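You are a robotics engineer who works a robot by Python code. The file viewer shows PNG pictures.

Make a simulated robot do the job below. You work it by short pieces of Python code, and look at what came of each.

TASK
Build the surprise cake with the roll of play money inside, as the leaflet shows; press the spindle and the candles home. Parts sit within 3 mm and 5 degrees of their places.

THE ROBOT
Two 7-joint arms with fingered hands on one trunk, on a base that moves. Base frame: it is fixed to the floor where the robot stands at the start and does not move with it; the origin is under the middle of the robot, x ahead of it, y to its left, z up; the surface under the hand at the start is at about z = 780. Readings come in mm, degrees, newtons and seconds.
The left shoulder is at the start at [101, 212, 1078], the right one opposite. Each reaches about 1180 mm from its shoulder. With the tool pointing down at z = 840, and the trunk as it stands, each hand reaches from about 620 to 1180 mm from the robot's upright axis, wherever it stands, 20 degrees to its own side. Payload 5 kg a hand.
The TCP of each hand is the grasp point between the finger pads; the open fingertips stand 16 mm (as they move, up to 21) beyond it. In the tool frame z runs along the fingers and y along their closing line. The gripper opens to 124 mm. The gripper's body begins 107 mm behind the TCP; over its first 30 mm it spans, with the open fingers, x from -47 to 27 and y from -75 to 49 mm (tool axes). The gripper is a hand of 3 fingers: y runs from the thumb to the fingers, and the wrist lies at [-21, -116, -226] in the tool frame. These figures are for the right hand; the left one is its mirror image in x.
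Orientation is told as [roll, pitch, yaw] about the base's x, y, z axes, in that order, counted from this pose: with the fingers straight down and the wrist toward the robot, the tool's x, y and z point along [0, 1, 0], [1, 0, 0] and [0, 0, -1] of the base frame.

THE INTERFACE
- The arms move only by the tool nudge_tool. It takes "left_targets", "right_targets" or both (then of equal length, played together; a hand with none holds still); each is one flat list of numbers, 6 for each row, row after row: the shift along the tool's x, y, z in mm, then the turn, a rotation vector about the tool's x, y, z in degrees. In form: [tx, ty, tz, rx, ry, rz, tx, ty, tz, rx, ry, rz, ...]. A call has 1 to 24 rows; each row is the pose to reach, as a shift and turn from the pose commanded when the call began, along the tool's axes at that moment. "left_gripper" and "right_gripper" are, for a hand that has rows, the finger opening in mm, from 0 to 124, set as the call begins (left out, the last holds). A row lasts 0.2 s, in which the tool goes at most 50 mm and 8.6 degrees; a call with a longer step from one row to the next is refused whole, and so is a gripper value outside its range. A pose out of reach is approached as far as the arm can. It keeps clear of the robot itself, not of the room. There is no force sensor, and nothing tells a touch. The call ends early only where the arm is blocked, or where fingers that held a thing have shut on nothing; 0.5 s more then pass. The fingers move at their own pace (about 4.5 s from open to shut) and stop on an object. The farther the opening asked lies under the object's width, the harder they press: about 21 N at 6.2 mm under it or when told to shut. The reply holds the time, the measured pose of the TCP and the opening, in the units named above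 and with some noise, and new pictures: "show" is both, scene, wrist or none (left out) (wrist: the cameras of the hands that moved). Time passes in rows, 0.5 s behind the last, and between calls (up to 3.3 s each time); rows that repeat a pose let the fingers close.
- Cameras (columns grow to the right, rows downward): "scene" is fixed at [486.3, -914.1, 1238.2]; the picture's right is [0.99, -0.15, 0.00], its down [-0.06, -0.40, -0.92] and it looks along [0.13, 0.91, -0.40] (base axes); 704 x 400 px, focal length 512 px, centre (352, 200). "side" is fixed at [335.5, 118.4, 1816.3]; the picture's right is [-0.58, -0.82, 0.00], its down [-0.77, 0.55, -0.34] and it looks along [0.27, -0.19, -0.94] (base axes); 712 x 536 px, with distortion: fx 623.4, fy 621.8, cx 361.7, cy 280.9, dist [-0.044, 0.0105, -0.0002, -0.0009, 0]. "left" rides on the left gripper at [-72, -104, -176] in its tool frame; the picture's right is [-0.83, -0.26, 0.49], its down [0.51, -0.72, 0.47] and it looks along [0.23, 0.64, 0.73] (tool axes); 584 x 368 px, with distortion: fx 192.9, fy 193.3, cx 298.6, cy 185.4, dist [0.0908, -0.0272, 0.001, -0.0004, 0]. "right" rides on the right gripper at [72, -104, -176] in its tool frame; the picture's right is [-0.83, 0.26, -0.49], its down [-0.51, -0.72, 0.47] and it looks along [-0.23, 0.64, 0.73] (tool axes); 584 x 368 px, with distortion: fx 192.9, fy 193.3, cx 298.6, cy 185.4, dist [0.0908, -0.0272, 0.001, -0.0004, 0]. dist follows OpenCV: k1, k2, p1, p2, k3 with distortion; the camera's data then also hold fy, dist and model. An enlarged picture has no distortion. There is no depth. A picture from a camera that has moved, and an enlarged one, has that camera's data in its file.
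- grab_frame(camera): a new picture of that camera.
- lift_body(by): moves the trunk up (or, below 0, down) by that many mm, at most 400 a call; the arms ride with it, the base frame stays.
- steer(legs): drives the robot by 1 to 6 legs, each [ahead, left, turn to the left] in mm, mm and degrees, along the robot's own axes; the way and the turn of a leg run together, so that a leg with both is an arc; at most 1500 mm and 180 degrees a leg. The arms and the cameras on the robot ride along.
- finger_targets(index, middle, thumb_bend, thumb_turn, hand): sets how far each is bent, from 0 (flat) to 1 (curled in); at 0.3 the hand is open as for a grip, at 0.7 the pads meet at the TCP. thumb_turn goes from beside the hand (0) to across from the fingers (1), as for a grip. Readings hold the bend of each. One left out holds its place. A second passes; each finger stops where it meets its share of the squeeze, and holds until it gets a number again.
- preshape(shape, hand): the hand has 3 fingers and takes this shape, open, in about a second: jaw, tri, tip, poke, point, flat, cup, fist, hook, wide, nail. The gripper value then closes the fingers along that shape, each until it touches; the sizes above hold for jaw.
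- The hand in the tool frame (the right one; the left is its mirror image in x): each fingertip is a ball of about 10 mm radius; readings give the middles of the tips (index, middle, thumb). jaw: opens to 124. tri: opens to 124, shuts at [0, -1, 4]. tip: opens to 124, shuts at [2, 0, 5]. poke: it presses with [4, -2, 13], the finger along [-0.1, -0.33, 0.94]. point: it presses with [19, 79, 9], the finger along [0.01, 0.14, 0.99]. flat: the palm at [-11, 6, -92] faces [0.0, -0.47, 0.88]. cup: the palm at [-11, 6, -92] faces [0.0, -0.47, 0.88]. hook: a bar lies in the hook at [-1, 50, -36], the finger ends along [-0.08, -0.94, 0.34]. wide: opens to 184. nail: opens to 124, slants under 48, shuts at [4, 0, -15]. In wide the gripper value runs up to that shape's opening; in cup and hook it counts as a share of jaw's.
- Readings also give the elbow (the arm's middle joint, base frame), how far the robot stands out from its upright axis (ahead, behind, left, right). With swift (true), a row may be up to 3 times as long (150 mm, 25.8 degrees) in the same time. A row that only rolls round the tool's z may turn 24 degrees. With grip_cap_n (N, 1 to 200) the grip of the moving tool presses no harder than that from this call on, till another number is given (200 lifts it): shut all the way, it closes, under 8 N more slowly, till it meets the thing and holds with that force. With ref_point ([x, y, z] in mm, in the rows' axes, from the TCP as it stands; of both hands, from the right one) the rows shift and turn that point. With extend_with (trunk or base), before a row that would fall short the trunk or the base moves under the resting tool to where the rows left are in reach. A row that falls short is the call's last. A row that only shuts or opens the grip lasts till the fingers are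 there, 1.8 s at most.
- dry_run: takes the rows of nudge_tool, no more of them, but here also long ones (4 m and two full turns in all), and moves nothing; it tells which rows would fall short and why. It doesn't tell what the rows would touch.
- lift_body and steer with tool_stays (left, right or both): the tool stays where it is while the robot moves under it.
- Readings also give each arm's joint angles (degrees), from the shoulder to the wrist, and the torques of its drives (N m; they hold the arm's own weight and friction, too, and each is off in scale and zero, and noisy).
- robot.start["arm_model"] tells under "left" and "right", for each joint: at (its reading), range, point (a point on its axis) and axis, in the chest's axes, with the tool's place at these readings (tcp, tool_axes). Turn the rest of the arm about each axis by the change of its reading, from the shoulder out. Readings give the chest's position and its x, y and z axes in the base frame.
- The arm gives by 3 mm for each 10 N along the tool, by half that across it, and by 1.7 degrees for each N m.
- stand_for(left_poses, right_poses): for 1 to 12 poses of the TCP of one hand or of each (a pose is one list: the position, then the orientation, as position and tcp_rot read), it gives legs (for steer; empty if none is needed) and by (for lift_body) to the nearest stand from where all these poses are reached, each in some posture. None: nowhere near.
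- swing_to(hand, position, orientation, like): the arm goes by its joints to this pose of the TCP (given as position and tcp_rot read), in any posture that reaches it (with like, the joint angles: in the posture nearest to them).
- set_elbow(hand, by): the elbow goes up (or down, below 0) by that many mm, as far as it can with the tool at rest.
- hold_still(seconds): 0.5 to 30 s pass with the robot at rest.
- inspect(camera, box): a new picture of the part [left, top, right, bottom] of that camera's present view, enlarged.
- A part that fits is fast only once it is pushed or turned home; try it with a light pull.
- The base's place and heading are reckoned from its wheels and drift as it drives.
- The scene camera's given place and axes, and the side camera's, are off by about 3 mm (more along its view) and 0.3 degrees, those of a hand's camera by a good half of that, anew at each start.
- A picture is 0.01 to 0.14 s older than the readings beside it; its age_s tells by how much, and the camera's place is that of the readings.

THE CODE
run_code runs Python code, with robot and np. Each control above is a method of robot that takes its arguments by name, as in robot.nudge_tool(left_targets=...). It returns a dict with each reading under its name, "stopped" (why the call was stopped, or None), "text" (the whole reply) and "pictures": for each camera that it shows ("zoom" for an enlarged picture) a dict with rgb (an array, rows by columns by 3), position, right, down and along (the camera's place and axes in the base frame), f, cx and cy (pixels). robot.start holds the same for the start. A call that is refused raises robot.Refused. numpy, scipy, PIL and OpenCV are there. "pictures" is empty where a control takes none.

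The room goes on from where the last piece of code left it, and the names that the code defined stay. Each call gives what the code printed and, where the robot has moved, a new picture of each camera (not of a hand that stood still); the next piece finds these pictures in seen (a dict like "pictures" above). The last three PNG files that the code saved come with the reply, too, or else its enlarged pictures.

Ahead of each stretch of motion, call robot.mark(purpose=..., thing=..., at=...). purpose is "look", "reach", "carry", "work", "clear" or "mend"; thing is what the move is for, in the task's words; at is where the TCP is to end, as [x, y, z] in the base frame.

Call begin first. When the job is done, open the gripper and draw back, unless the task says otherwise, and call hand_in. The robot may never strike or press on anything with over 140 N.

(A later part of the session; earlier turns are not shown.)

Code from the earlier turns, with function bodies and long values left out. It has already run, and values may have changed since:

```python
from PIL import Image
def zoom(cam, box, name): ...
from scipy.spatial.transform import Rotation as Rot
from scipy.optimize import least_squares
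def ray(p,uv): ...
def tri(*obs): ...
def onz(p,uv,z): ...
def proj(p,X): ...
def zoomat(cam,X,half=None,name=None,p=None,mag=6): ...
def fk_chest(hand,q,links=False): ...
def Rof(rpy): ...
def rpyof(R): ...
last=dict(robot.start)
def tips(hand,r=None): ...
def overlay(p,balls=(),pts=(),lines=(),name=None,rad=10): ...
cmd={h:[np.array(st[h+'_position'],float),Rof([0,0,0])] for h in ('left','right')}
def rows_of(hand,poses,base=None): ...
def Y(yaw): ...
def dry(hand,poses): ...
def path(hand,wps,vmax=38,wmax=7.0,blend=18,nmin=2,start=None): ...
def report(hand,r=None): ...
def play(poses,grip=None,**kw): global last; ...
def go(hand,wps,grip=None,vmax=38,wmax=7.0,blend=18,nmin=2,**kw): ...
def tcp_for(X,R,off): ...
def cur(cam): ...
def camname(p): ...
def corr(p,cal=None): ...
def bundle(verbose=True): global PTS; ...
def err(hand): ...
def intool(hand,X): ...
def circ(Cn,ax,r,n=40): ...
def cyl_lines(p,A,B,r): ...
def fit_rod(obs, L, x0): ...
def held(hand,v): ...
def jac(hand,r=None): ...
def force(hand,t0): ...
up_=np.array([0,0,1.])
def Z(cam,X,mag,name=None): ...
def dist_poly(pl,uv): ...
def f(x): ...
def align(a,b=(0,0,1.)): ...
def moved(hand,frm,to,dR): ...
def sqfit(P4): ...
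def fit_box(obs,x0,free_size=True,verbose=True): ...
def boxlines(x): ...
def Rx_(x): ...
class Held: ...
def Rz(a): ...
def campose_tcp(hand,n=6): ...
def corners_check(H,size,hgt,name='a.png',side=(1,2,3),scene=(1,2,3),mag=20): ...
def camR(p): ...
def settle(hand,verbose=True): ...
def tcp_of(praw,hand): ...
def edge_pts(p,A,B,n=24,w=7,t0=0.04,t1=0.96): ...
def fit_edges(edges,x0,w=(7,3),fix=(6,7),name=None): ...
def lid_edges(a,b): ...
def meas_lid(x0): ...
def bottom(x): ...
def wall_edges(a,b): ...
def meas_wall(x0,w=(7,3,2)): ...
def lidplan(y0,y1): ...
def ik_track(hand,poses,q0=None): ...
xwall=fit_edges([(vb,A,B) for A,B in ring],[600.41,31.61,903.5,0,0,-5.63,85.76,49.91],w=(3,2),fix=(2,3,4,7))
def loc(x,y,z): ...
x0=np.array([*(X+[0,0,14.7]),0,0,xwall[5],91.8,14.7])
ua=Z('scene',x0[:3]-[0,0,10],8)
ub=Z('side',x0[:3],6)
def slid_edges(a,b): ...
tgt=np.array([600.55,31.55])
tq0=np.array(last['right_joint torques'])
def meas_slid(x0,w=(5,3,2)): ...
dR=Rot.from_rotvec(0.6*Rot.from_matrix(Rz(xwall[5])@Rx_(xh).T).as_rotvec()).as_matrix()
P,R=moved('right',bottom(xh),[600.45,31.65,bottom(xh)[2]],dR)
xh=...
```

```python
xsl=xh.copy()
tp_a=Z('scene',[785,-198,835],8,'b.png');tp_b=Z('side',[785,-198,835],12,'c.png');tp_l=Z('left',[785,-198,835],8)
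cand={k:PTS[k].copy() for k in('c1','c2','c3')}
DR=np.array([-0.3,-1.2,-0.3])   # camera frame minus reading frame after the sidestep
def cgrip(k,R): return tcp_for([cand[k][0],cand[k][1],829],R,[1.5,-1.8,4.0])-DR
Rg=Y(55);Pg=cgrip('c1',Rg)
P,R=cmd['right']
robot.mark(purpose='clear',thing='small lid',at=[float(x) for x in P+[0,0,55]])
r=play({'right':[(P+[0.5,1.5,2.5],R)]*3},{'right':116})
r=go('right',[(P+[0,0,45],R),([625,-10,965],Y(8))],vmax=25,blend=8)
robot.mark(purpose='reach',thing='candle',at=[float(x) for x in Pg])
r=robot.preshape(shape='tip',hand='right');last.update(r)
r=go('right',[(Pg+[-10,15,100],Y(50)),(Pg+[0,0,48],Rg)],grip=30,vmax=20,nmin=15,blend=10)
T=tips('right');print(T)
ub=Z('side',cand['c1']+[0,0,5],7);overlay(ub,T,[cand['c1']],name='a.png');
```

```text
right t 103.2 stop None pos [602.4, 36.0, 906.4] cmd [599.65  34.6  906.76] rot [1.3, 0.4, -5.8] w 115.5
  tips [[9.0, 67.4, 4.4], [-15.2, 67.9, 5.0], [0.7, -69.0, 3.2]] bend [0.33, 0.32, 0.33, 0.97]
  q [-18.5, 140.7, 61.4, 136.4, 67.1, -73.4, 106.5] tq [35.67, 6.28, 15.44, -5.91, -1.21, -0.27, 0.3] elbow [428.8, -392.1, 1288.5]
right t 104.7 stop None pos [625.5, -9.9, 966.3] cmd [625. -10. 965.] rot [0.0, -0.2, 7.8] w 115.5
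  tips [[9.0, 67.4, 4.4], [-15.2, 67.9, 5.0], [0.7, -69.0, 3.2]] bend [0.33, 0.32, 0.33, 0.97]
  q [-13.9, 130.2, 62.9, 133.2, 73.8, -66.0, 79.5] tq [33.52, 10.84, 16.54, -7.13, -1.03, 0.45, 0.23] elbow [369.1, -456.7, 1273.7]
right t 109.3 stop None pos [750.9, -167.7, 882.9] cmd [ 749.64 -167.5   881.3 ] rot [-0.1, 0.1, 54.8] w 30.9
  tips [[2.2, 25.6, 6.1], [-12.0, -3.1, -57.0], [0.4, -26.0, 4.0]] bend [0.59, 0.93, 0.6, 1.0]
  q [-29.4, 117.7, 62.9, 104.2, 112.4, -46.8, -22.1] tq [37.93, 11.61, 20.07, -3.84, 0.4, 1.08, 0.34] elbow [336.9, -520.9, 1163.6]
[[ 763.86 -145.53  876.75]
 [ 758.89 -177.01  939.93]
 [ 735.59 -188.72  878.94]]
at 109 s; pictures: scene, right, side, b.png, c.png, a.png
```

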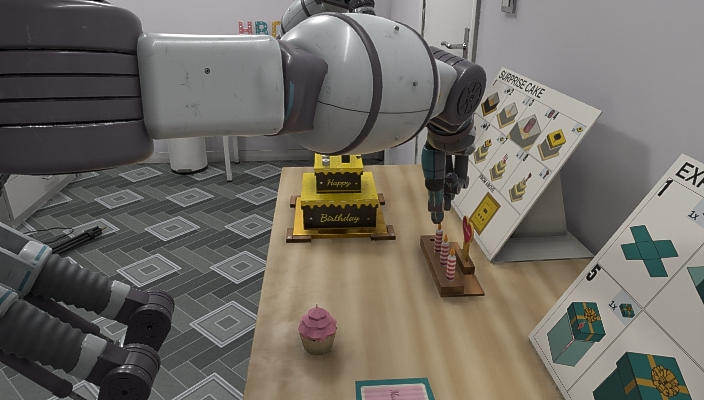

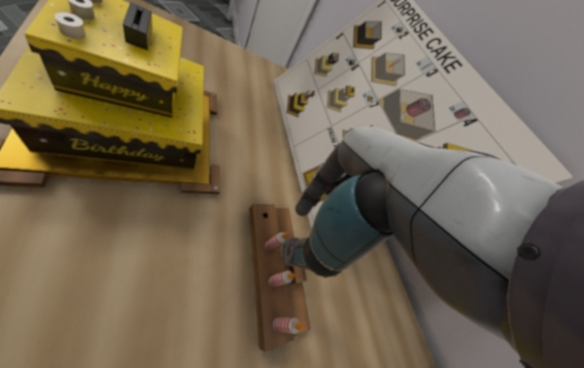

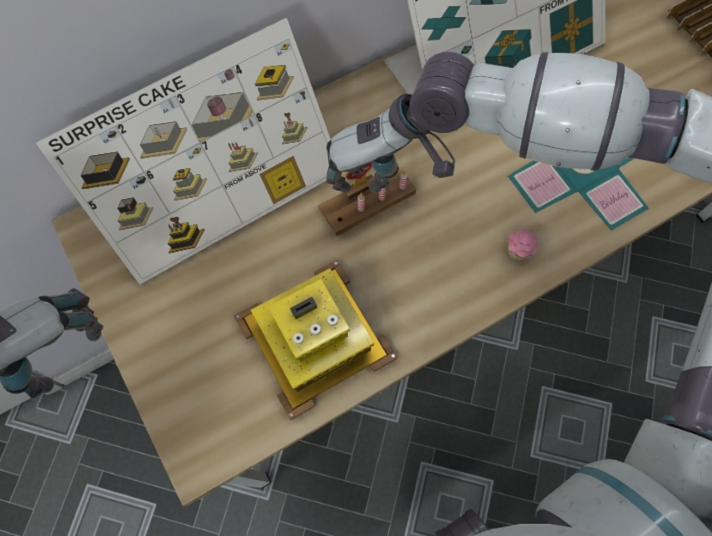

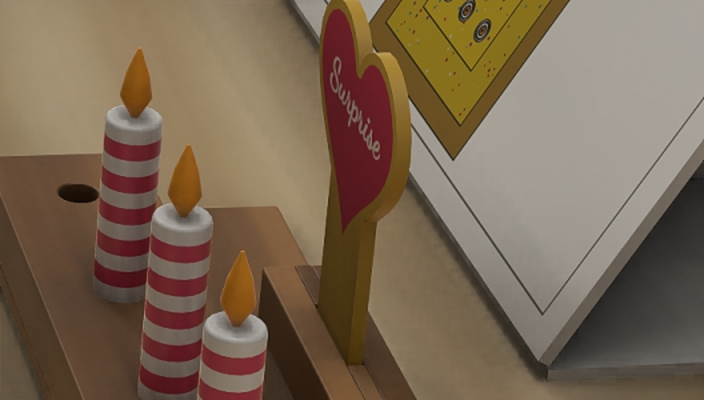

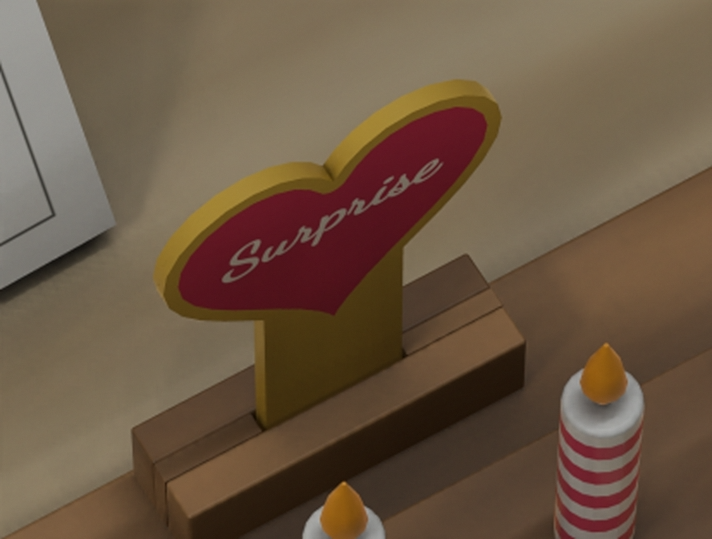

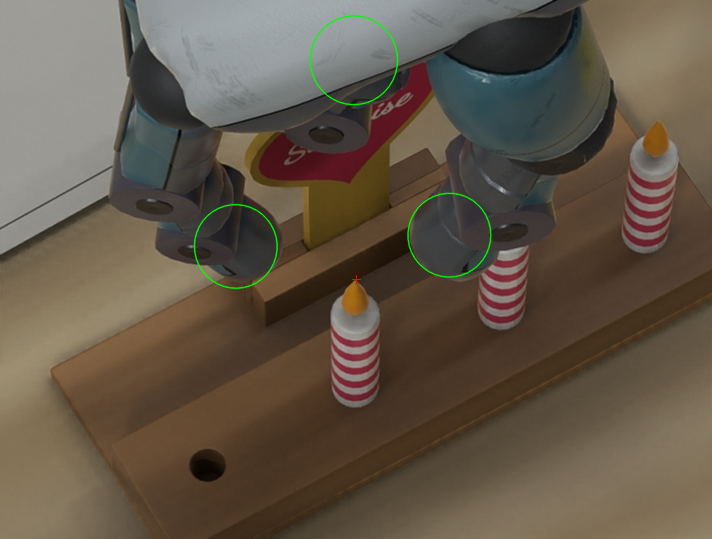

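```python
TP={'tip':tri((tp_a,(343,234)),(tp_b,(334,315))),'notch':tri((tp_a,(361,53)),(tp_b,(334,179))),'st-':tri((tp_a,(349,365)),(tp_b,(404,357))),'st+':tri((tp_a,(317,307)),(tp_b,(268,428))),'neck-':tri((tp_a,(364,221)),(tp_b,(403,248)))}
for k,v in TP.items(): print(k,*v)
ua=Z('scene',cand['c1']+[10,0,35],4.5,'a.png')
holes=[xsl[:3]+Rx_(xsl)@[-23.9,y,10.5] for y in(28.9,0,-28.9)]
slot=xsl[:3]+Rx_(xsl)@[13.9,0,16.2]
hb=Z('side',xsl[:3]+[0,0,10],7);overlay(hb,[],holes+[slot],name='b.png')
hl=Z('left',xsl[:3]+[0,0,0],6);overlay(hl,[],holes+[slot],name='c.png');print(holes,slot)
```

```text
tip [ 785.26 -194.24  824.85] [0.05, 0.05]
notch [ 784.95 -193.88  866.6 ] [0.48, 0.48]
st- [ 784.25 -206.54  800.53] [0.16, 0.16]
st+ [ 786.06 -182.49  800.69] [0.01, 0.01]
neck- [ 784.4  -206.12  834.33] [0.21, 0.21]
[array([579.94,  63.44, 916.76]), array([576.91,  34.7 , 916.68]), array([573.87,   5.96, 916.59])] [614.5   30.71 922.38]
at 109 s; pictures: a.png, b.png, c.png
```

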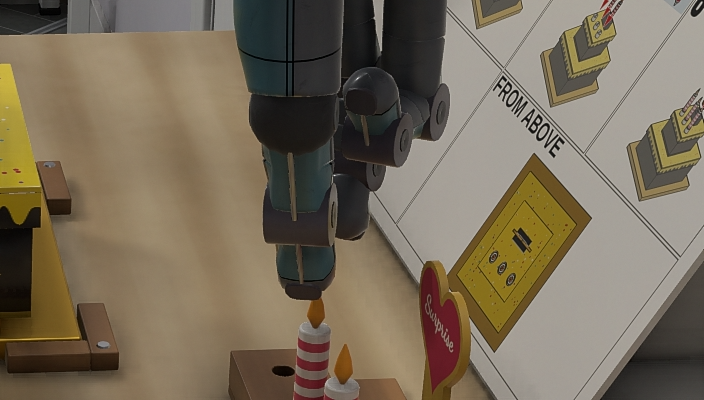

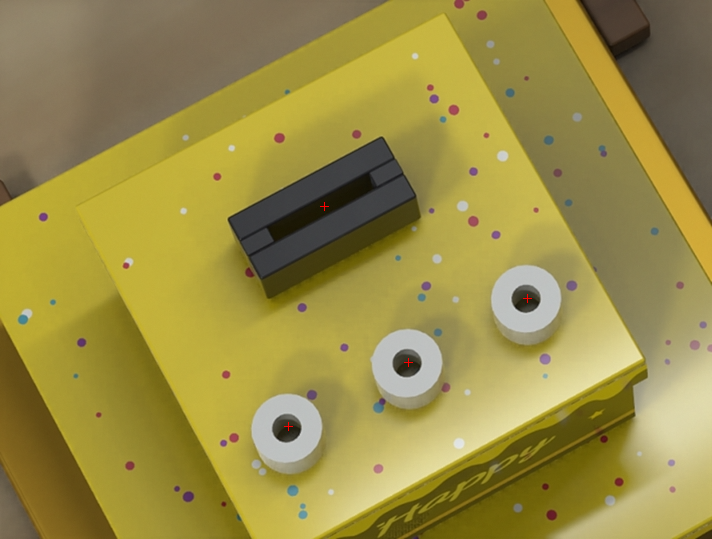

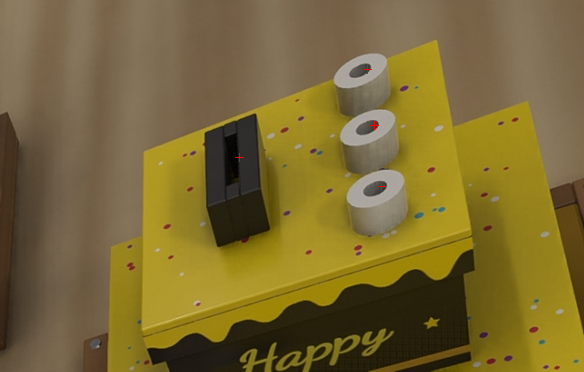

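```python
holes=[onz(hb,uv,916.7) for uv in((287,428),(407,363),(526,298.5))];print(holes)
Rn=Rof(last['right_tcp_rot'])
def f(C): return np.r_[proj(ub,C+9.5*Rn[:,0])[0]-[326,134],proj(ua,C-9.5*Rn[:,0])[0]-[404,141]]
s=least_squares(f,[770,-160,930]);dip=intool('right',s.x-DR);print('DIP',s.x,dip,s.fun)
o,d=ray(ua,(441,111))
for xt in (-24,-28,-32):
    t=(xt-intool('right',o-DR)[0])/(d@Rn[:,0]);print('PIP face',intool('right',o+t*d-DR),o+t*d)
n_=Rz(-4.5)@[1,0,0]
def on_topper(p,uv,off=0):
    o,d=ray(p,uv);return o+d*((TP['tip'][0]-o)@n_+off)/(d@n_)
for uv in [(166,290),(172,262),(215,210),(270,182),(400,113),(460,94),(497,115),(495,145)]: print(on_topper(tp_b,uv))
print(tri((ub,(242,243)),(ua,(346,212))),tri((ub,(451,238)),(ua,(305,270))),tips('right'))
```

```text
[array([579.74,  63.72, 916.7 ]), array([576.86,  35.01, 916.7 ]), array([573.99,   6.25, 916.7 ])]
DIP [ 763.68 -172.52  920.58] [-12.84   4.52 -37.97] [-0.15 -0.35 -0.53  0.25]
PIP face [-24.    50.97 -33.5 ] [ 799.58 -141.    916.05]
PIP face [-28.    33.74 -40.32] [ 792.91 -157.37  922.91]
PIP face [-32.    16.51 -47.13] [ 786.24 -173.74  929.76]
[ 787.48 -166.14  858.32]
[ 787.38 -167.32  865.4 ]
[ 786.81 -174.63  873.69]
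[ 786.09 -183.72  873.46]
[ 784.39 -205.34  873.7 ]
[ 783.6  -215.43  870.19]
[ 783.09 -221.91  858.62]
[ 783.1  -221.75  850.18]
(array([ 762.98, -146.74,  879.1 ]), [0.41, 0.41]) (array([ 734.78, -189.07,  877.27]), [0.47, 0.47]) [[ 763.86 -145.53  876.75]
 [ 758.89 -177.01  939.93]
 [ 735.59 -188.72  878.94]]
at 109 s; pictures: none, as the robot has not moved
```

```python
DR=np.array([-0.8,-0.8,0.])
def cgrip(k,R): return tcp_for([cand[k][0],cand[k][1],830],R,[1.5,-1.8,4.0])-DR
Pg=cgrip('c1',Rg)-np.array([1.5,-0.3,0.8])
r=go('right',[(Pg,Rg)],vmax=13)
def look_grip(k):
    X=np.array([cand[k][0],cand[k][1],last['right_position'][2]-4.3]);print('candle in tool',intool('right',X-DR))
    T=tips('right')+DR
    ua=Z('scene',X+[8,0,12],6);ub=Z('side',X+[5,0,5],9);uc=Z('right',X,3.5)
    for p,n in((ua,'a.png'),(ub,'b.png'),(uc,'c.png')): overlay(p,T[[0,2]],[X,cand[k]],name=n)
    return ua,ub,uc
ua,ub,uc=look_grip('c1')
```

```text
right t 110.8 stop None pos [749.4, -168.3, 835.2] cmd [ 748.64 -167.6   833.2 ] rot [-0.1, 0.1, 54.7] w 30.9
  tips [[2.2, 25.6, 6.1], [-12.0, -3.1, -57.0], [0.4, -26.0, 4.0]] bend [0.59, 0.93, 0.6, 1.0]
  q [-33.6, 117.5, 62.3, 104.5, 109.9, -42.9, -22.5] tq [38.0, 9.59, 19.38, -2.27, 0.4, 1.08, 0.17] elbow [339.2, -522.9, 1144.6]
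candle in tool [ 1.13 -1.04  4.3 ]
at 111 s; pictures: scene, right, side, a.png, b.png, c.png
```

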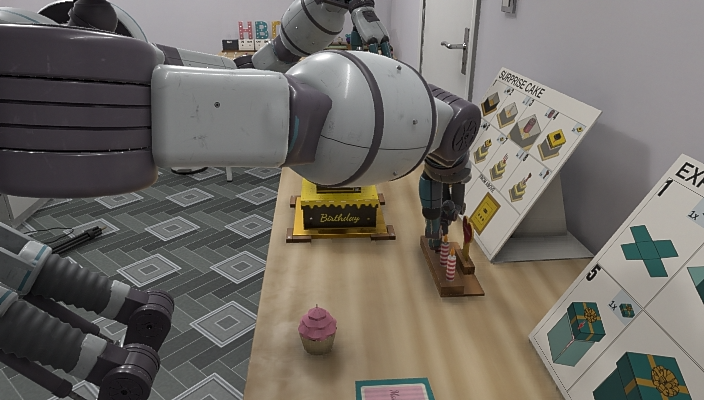

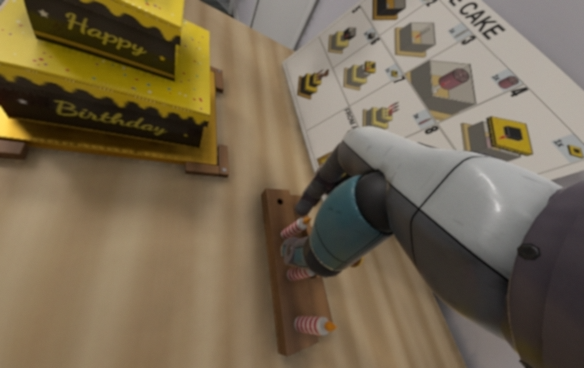

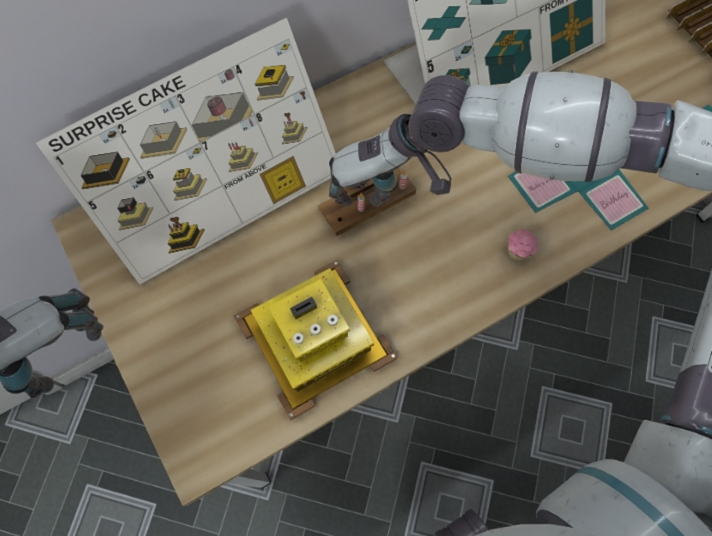

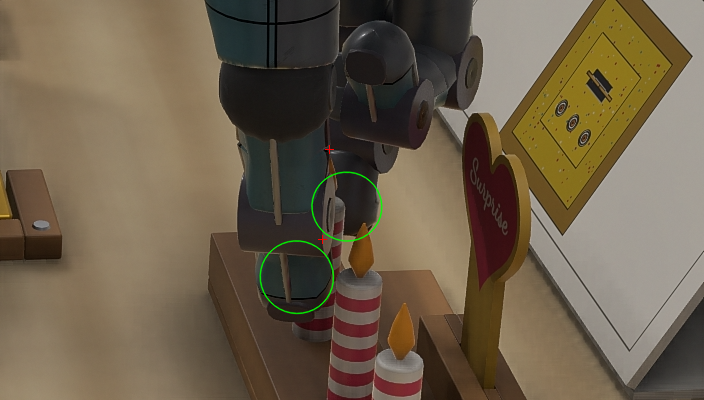

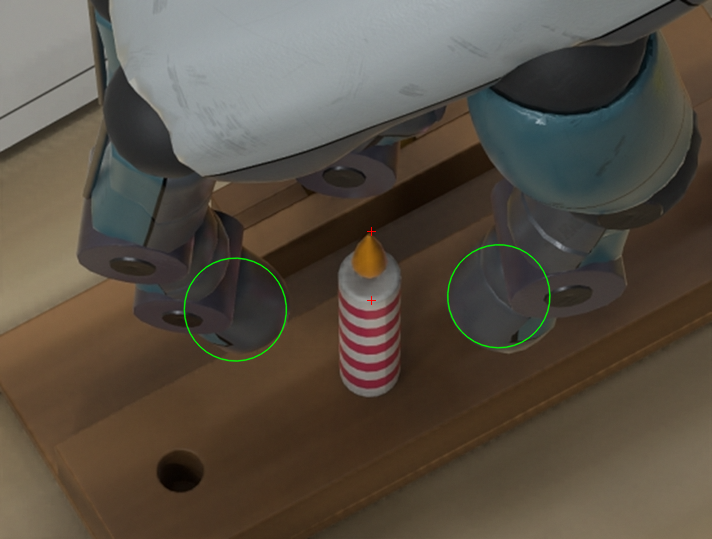

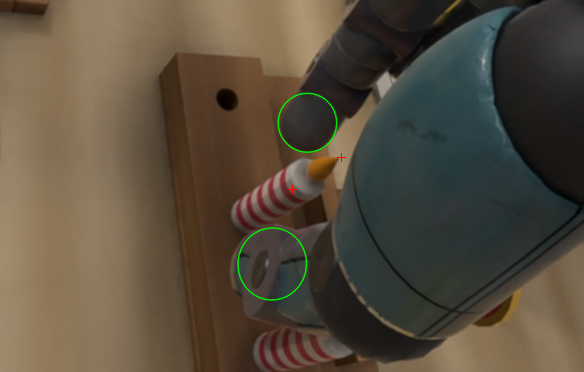

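```python
def pick_and_carry(k,hole,Rp,zt=992,via=None):
    global Hc
    P,R=cmd['right']
    r=play({'right':[(P,R)]},{'right':0},grip_cap_n=14)
    if not(6<last['right_width']<13): print('check grip');return False
    tt=np.array(last['right_fingertips']);mid=(tt[0]+tt[2])/2
    dz=last['right_position'][2]-800.7
    off=np.array([1.4,np.clip(mid[1],-2.5,0),dz]);print('off',off)
    Pe=tcp_for(hole-DR,Rp,off)
    robot.mark(purpose='carry',thing='candle',at=[float(x) for x in Pe])
    up=[(P+[0,0,d],R) for d in (3,9,18)]
    wps=[(P+[0,0,65],R)]+(via or [])+[([Pe[0]+12,Pe[1]-25,zt],Rp),([Pe[0],Pe[1],zt-4],Rp),(Pe+[-0.8,0,16],Rp)]
    r=play({'right':up+path('right',wps,vmax=28,blend=8,start=up[-1])})
    Hc=Held('right',held('right',off),np.eye(3))
    return True
def look_candle(hole):
    X=Hc.pose()[0]+DR;print('shoulder by readings',X)
    ua=Z('scene',X+[0,0,14],8,'a.png');ub=Z('side',X+[0,0,5],10,'b.png');ul=Z('left',X+[0,0,10],7,'c.png');uc=Z('right',X+[0,0,10],4)
    return ua,ub,ul,uc
Rp=Y(50)
if pick_and_carry('c1',holes[0],Rp,via=[([690,-90,975],Y(53))]):
    ua,ub,ul,uc=look_candle(holes[0])
```

```text
right t 112.7 stop None pos [749.3, -168.2, 835.5] cmd [ 748.64 -167.6   833.2 ] rot [-0.2, 0.1, 54.7] w 9.2
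  tips [[3.8, 13.4, 4.8], [-12.5, -3.9, -64.7], [-0.4, -13.0, 3.5]] bend [0.67, 0.97, 0.68, 1.0]
  q [-33.6, 117.5, 62.3, 104.6, 109.9, -42.9, -22.5] tq [37.4, 9.75, 19.57, -2.98, 0.59, 0.88, 0.14] elbow [339.2, -522.9, 1144.6]
off [ 1.4  0.  34.8]
right t 116.9 stop None pos [583.8, 64.0, 968.9] cmd [580.81  63.62 967.5 ] rot [0.0, 0.0, 49.8] w 8.6
  tips [[3.1, 12.7, 4.6], [-11.5, -2.8, -71.4], [0.4, -13.3, 3.0]] bend [0.67, 1.0, 0.67, 1.0]
  q [-15.5, 131.6, 64.4, 131.2, 90.3, -45.4, 35.6] tq [33.4, 8.72, 16.59, -7.1, -0.2, 1.16, 0.18] elbow [381.5, -448.3, 1277.2]
shoulder by readings [581.93  64.1  934.1 ]
at 117 s; pictures: scene, right, side, a.png, b.png, c.png
```

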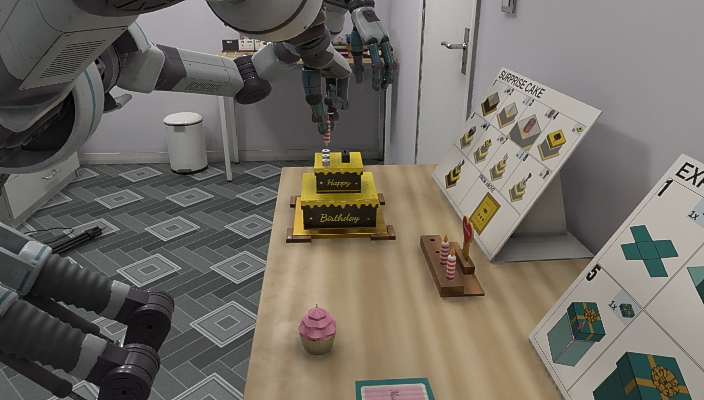

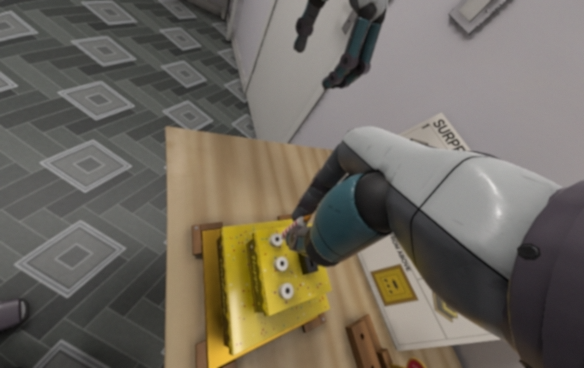

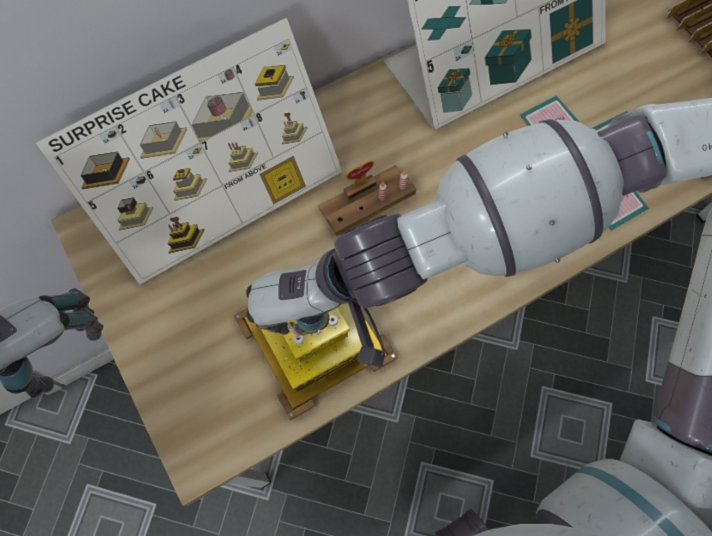

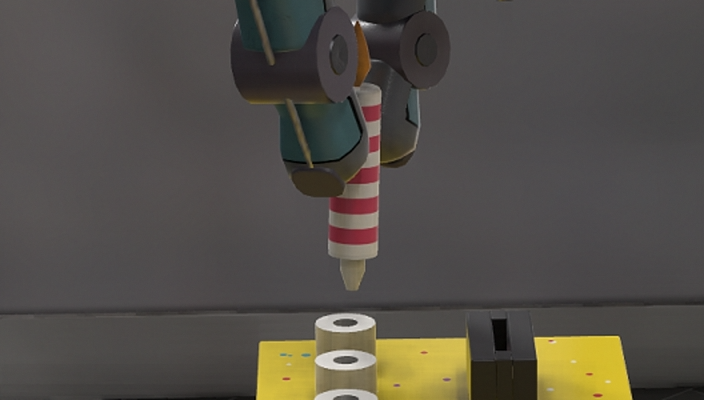

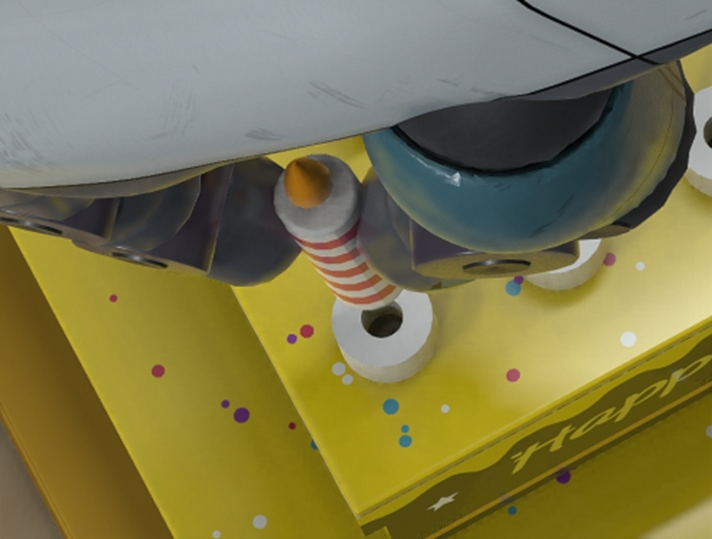

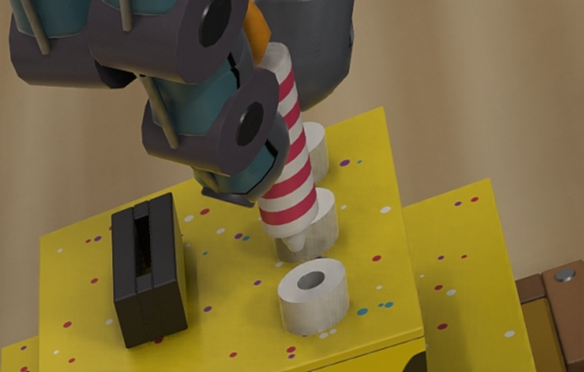

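```python
def shifted(p,X,uv):
    q=dict(p);d=np.array(uv)-proj(p,X)[0];q['cx']=p['cx']+d[0];q['cy']=p['cy']+d[1];print('shift',d);return q
ua2=shifted(ua,holes[0],(345,323));ub2=shifted(ub,holes[0],(382,318));ul2=shifted(ul,holes[0],(311,280))
sh,ax=fit_rod([(ua2,(352,288),-9,1),(ua2,(353,252),0,1),(ua2,(358,19),58.7,1),(ub2,(299,157),58.7,1),(ub2,(318,196),43.5,1),(ub2,(366,268),0,1),(ul2,(296,247),-9,.7)],58.7,holes[0]+[0,0,17])
def draw_candle(ps,sh,ax,hole):
    for p,n in zip(ps,('a.png','b.png','c.png')): overlay(p,[],[hole,sh+58.7*ax],cyl_lines(p,sh,sh+43.5*ax,6)+[circ(sh-9*ax,ax,1.6)],name=n)
draw_candle((ua2,ub2,ul2),sh,ax,holes[0]);print(sh-9*ax,holes[0])
```

```text
shift [-1.36  0.66]
shift [-0.09  0.8 ]
shift [-7.85  2.21]
shoulder [582.04  62.79 935.06] tilt deg [2.27 2.7 ] res [ 0.13  0.09  0.02  0.27 -0.34 -0.36 -0.04  0.34 -0.12 -0.94  0.1   0.39  0.1   0.15]
[581.68  62.36 926.08] [579.74  63.72 916.7 ]
at 117 s; pictures: a.png, b.png, c.png
```

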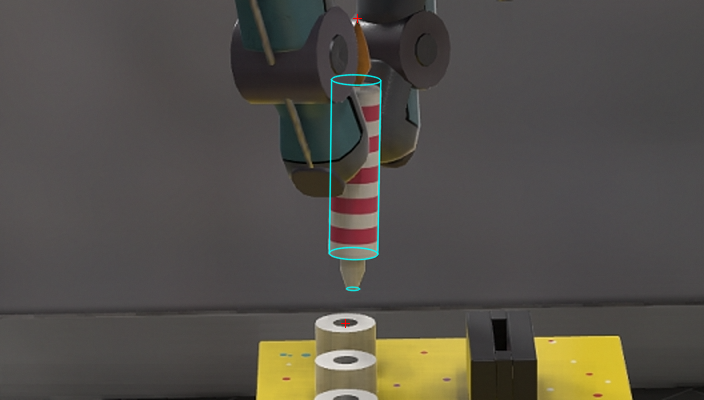

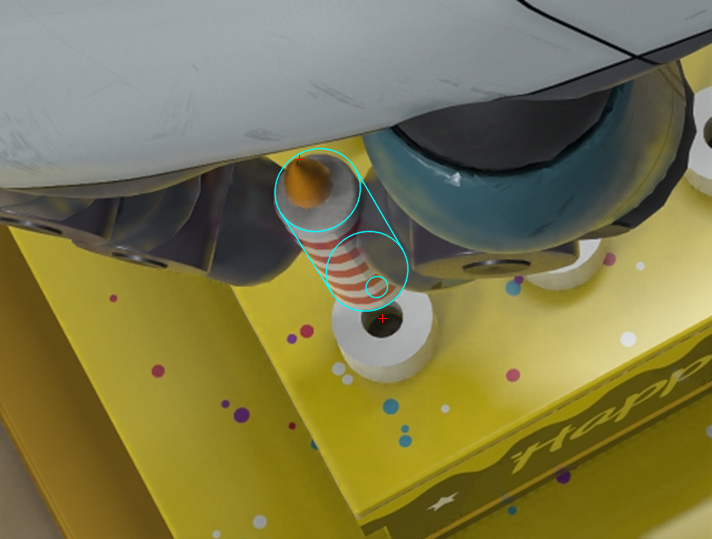

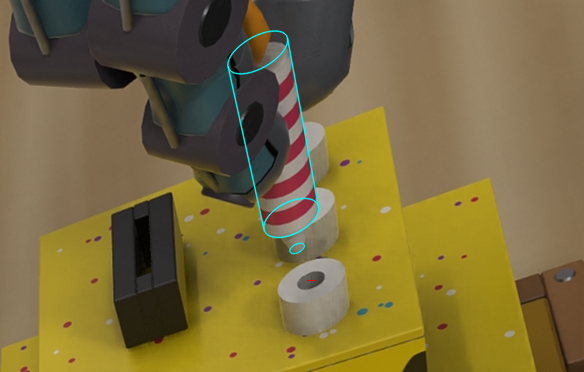

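```python
def approach(sh,ax,hole,gap=1.8):
    global Hc
    Hc=Held('right',sh-DR,align(ax).T)
    P,R=moved('right',sh-9*ax,hole+[0,0,gap],align(ax))
    r=go('right',[(P,R)],vmax=3,wmax=1.3)
    X,Rh=Hc.pose();print('by readings',X+DR,np.degrees(Rh[:2,2]))
    X=hole+[0,0,gap+9]
    ua=Z('scene',X+[0,0,20],8);ub=Z('side',X+[0,0,8],12);ul=Z('left',X+[0,0,8],9)
    for p,n in zip((ua,ub,ul),('a.png','b.png','c.png')): Image.fromarray(p['rgb']).save(n)
    for p in (ua,ub,ul): print('ideal hole,tip,shoulder,flame',np.round(proj(p,[hole,X-9*up_,X,X+58.7*up_]),1).tolist())
    return ua,ub,ul
ua,ub,ul=approach(sh,ax,holes[0])
```

```text
right t 118.2 stop None pos [578.5, 64.8, 960.5] cmd [577.23  63.02 959.86] rot [-0.2, -3.8, 49.8] w 8.4
  tips [[3.1, 12.7, 4.6], [-11.5, -2.8, -71.4], [0.3, -13.6, 2.6]] bend [0.68, 1.0, 0.68, 1.0]
  q [-16.2, 129.5, 63.6, 134.0, 84.0, -42.5, 39.5] tq [32.28, 8.22, 16.28, -6.8, -0.31, 1.21, 0.17] elbow [373.8, -460.0, 1262.6]
by readings [578.28  65.23 926.68] [-0.33 -0.07]
ideal hole,tip,shoulder,flame [[354.4, 319.1], [354.2, 312.3], [353.5, 277.7], [348.5, 46.4]]
ideal hole,tip,shoulder,flame [[371.4, 307.2], [370.0, 303.6], [362.9, 285.3], [313.7, 157.0]]
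ideal hole,tip,shoulder,flame [[306.8, 269.5], [305.6, 261.7], [299.8, 221.6], [255.4, -82.6]]
at 118 s; pictures: scene, right, side, a.png, b.png, c.png
```

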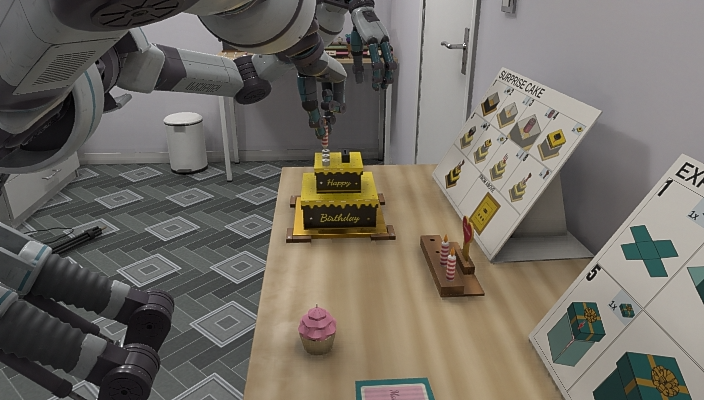

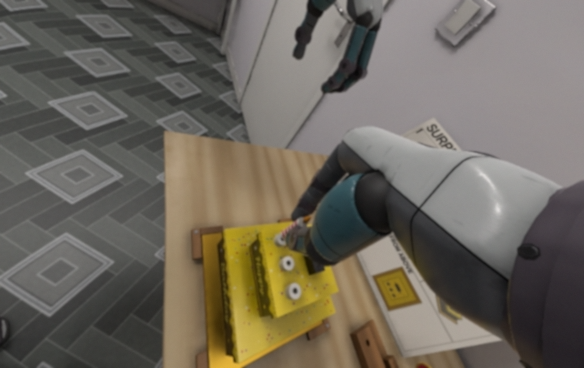

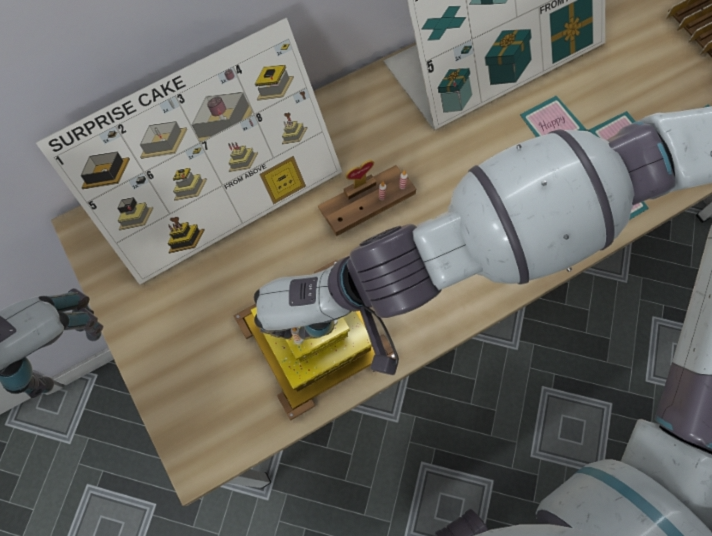

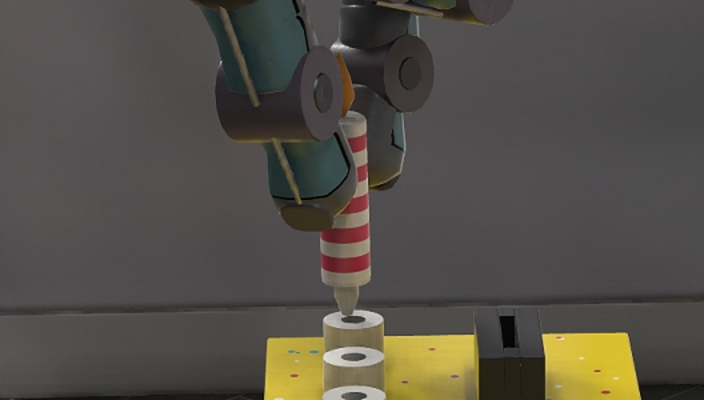

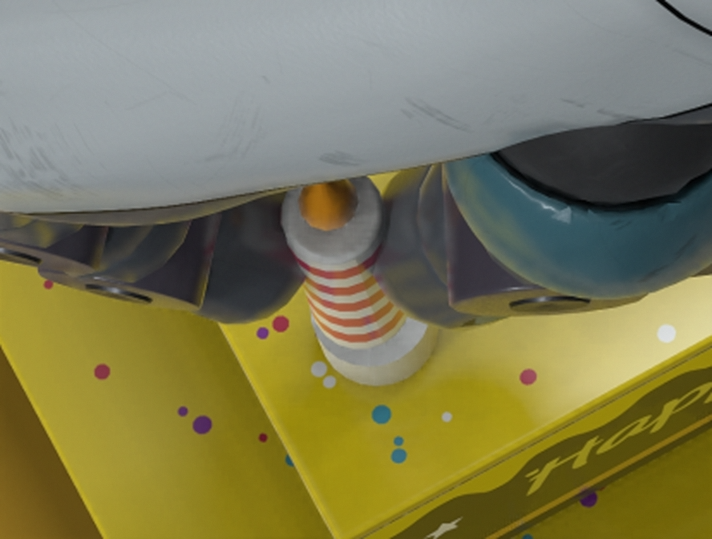

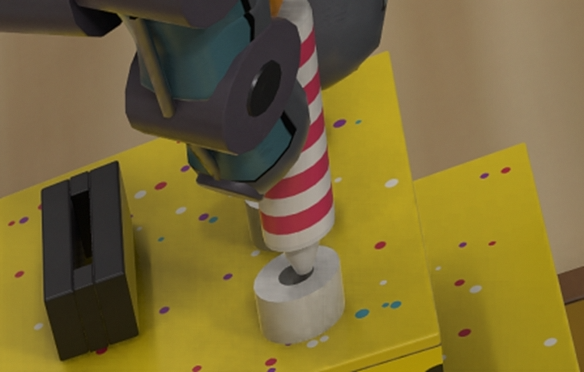

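```python
def look_in(hole,dz):
    X=hole+[0,0,dz]
    ua=Z('scene',hole+[0,0,26],9);ub=Z('side',hole+[0,0,15],12);ul=Z('left',hole+[0,0,14],8)
    for p,n in zip((ua,ub),('a.png','b.png')): overlay(p,[],[X+58.7*up_],[circ(X+42*up_,up_,6)],name=n)
    Image.fromarray(ul['rgb']).save('c.png')
    Xr,Rh=Hc.pose();print('by readings',Xr+DR-hole,np.degrees(Rh[:2,2]),'F',force('right',tq0))
    return ua,ub,ul
tq0=np.array(last['right_joint torques'])
P,R=cmd['right'];P=P+[1.3,-1.1,0]
robot.mark(purpose='work',thing='candle',at=[float(x) for x in P-[0,0,10]])
r=play({'right':[(P-[0,0,d],R) for d in (0,0.3,1.5,3,4.5)]})
ua,ub,ul=look_in(holes[0],5.7)
```

```text
right t 119.6 stop None pos [580.8, 61.8, 954.9] cmd [578.53  61.92 955.36] rot [-0.2, -3.8, 49.8] w 8.4
  tips [[3.1, 12.7, 4.6], [-11.5, -2.8, -71.4], [0.3, -13.6, 2.6]] bend [0.68, 1.0, 0.68, 1.0]
  q [-16.6, 129.4, 63.2, 134.0, 83.3, -42.2, 39.6] tq [32.02, 10.41, 16.32, -6.15, -0.44, 1.25, 0.16] elbow [372.5, -461.0, 1261.9]
by readings [ 0.84 -1.49  4.38] [-0.33 -0.07] F [ 0.66  1.32 -1.67]
at 120 s; pictures: scene, right, side, a.png, b.png, c.png
```

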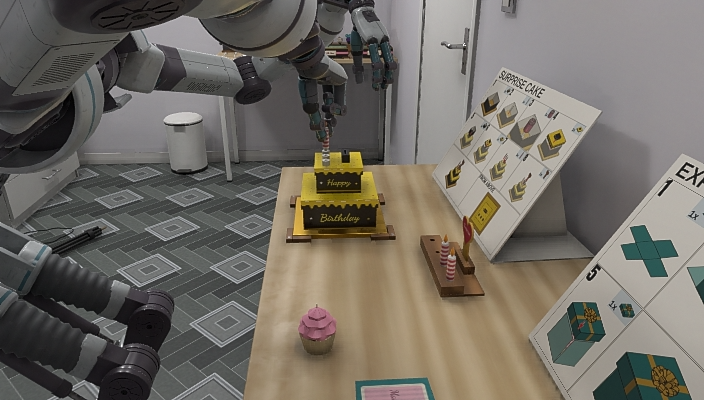

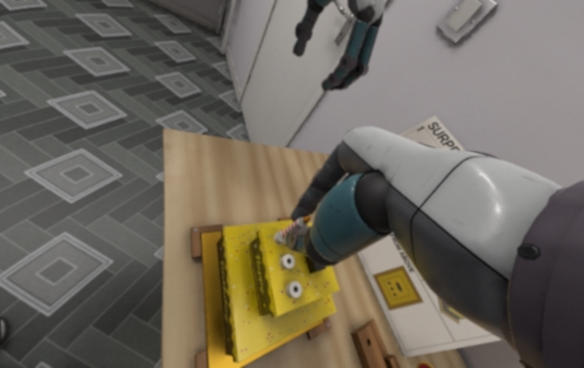

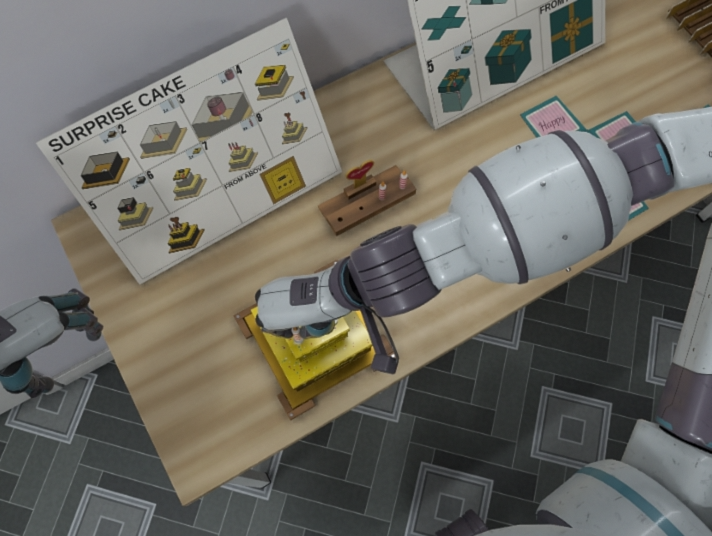

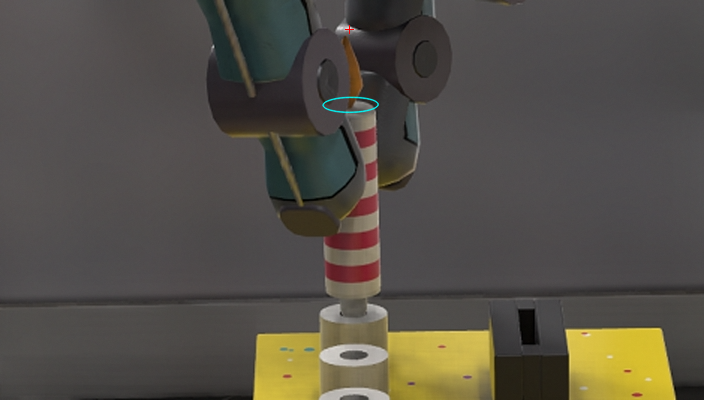

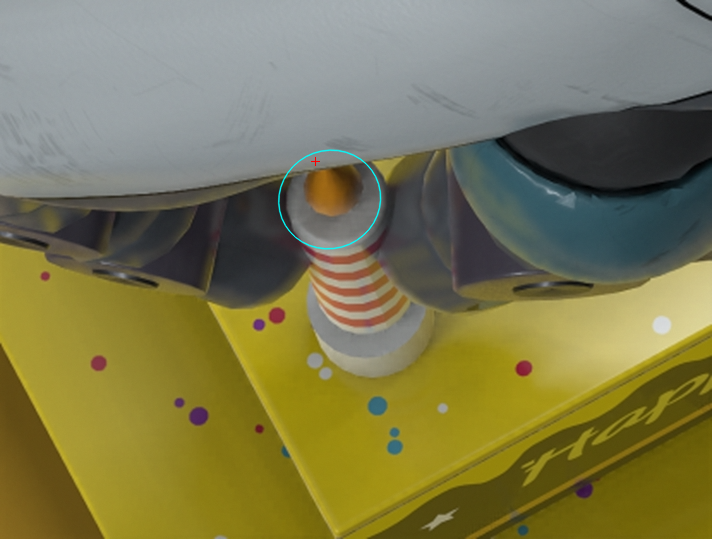

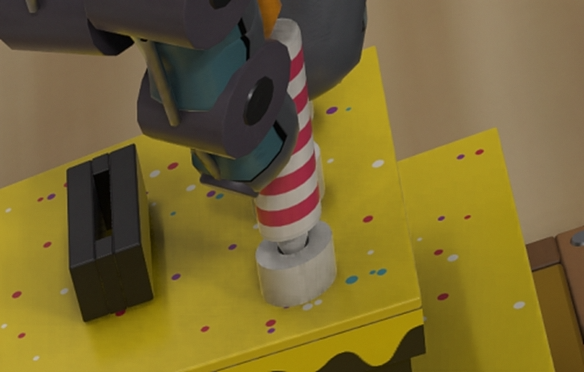

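```python
P,R=cmd['right']
r=play({'right':[(P+np.array([-0.3,0.7,0])*min(1,d/4)-[0,0,d],R) for d in (1.2,3,5,7,9,10.5,11.2)]},grip_cap_n=17)
ua,ub,ul=look_in(holes[0],0)
```

```text
right t 121.2 stop None pos [579.4, 63.9, 949.2] cmd [578.23  62.62 944.16] rot [-0.3, -3.9, 49.8] w 8.8
  tips [[3.2, 11.8, 5.1], [-11.5, -2.8, -71.4], [-0.3, -13.2, 3.6]] bend [0.68, 1.0, 0.68, 1.0]
  q [-17.7, 129.4, 63.4, 134.2, 81.7, -42.2, 40.5] tq [26.99, 10.75, 11.57, -3.27, -0.05, -0.03, 0.2] elbow [377.8, -462.7, 1257.4]
by readings [-0.48  0.62 -1.32] [-0.47 -0.09] F [ -0.51   0.49 -11.45]
at 121 s; pictures: scene, right, side, a.png, b.png, c.png
```

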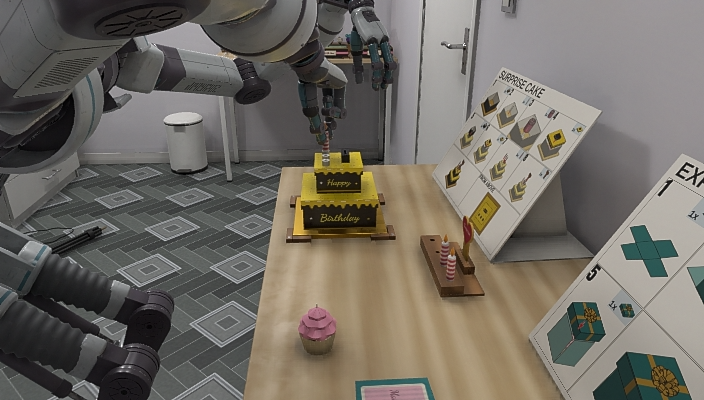

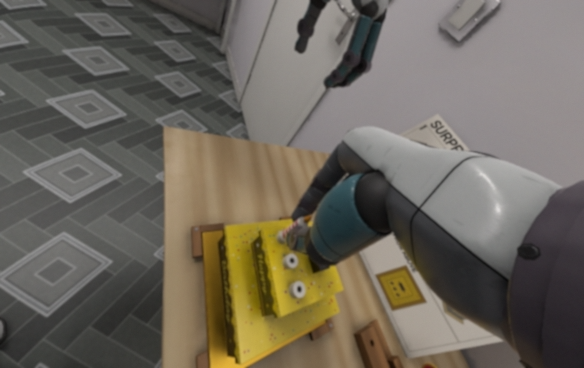

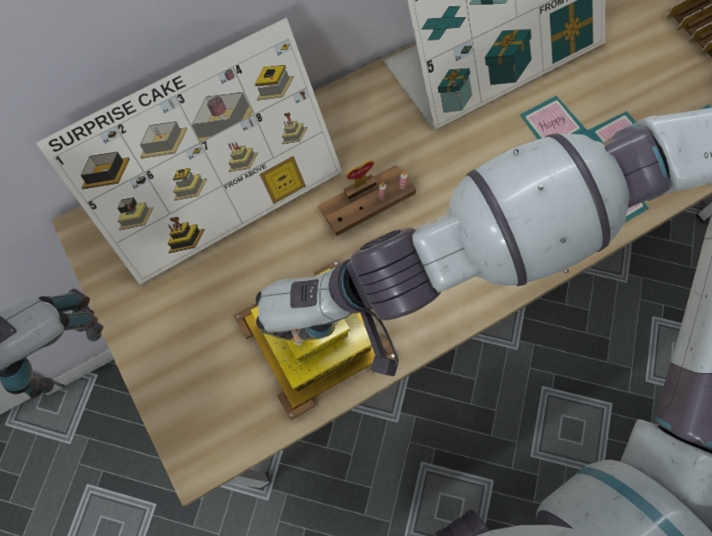

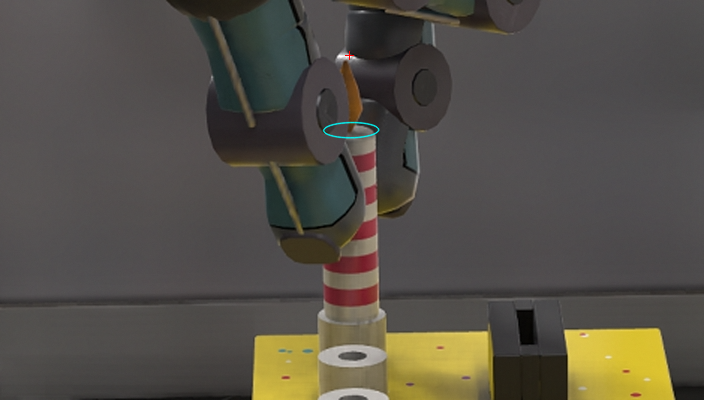

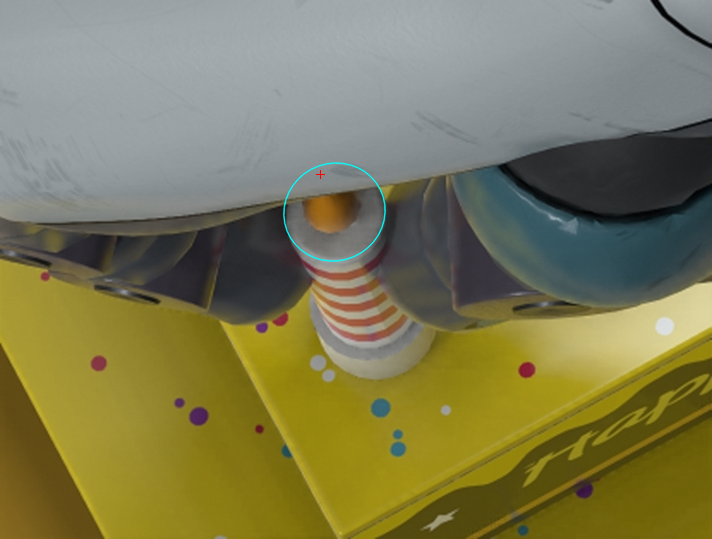

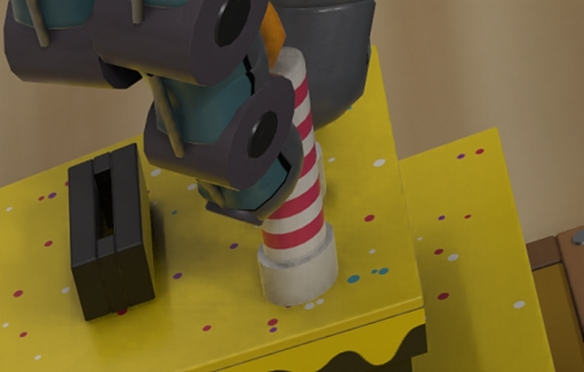

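```python
def pull_check(hole,dz=2.6):
    P,R=cmd['right'];z0=last['right_position'][2]
    a0=Z('scene',hole+[0,0,2],20);l0=Z('left',hole+[0,0,2],12)
    r=go('right',[(np.array([P[0],P[1],z0+dz]),R)],vmax=3.5)
    a1=Z('scene',hole+[0,0,2],20);l1=Z('left',hole+[0,0,2],12)
    print('F',force('right',tq0))
    Image.fromarray(np.hstack([a0['rgb'][:,176:528],a1['rgb'][:,176:528]])).save('a.png')
    Image.fromarray(np.hstack([l0['rgb'][:,146:438],l1['rgb'][:,146:438]])).save('b.png')
    return z0
z0=pull_check(holes[0],3.0)
```

```text
right t 122.5 stop None pos [578.4, 63.6, 954.0] cmd [578.23  62.62 952.2 ] rot [-0.1, -3.6, 49.8] w 8.9
  tips [[3.2, 11.8, 5.1], [-11.5, -2.8, -71.4], [0.5, -13.9, 2.3]] bend [0.68, 1.0, 0.68, 1.0]
  q [-17.1, 129.4, 63.5, 134.1, 82.6, -42.4, 40.0] tq [33.83, 8.61, 16.96, -6.64, -0.31, 1.15, 0.23] elbow [372.7, -460.5, 1257.6]
F [-1.09 -1.32  2.37]
at 123 s; pictures: scene, right, side, a.png, b.png
```

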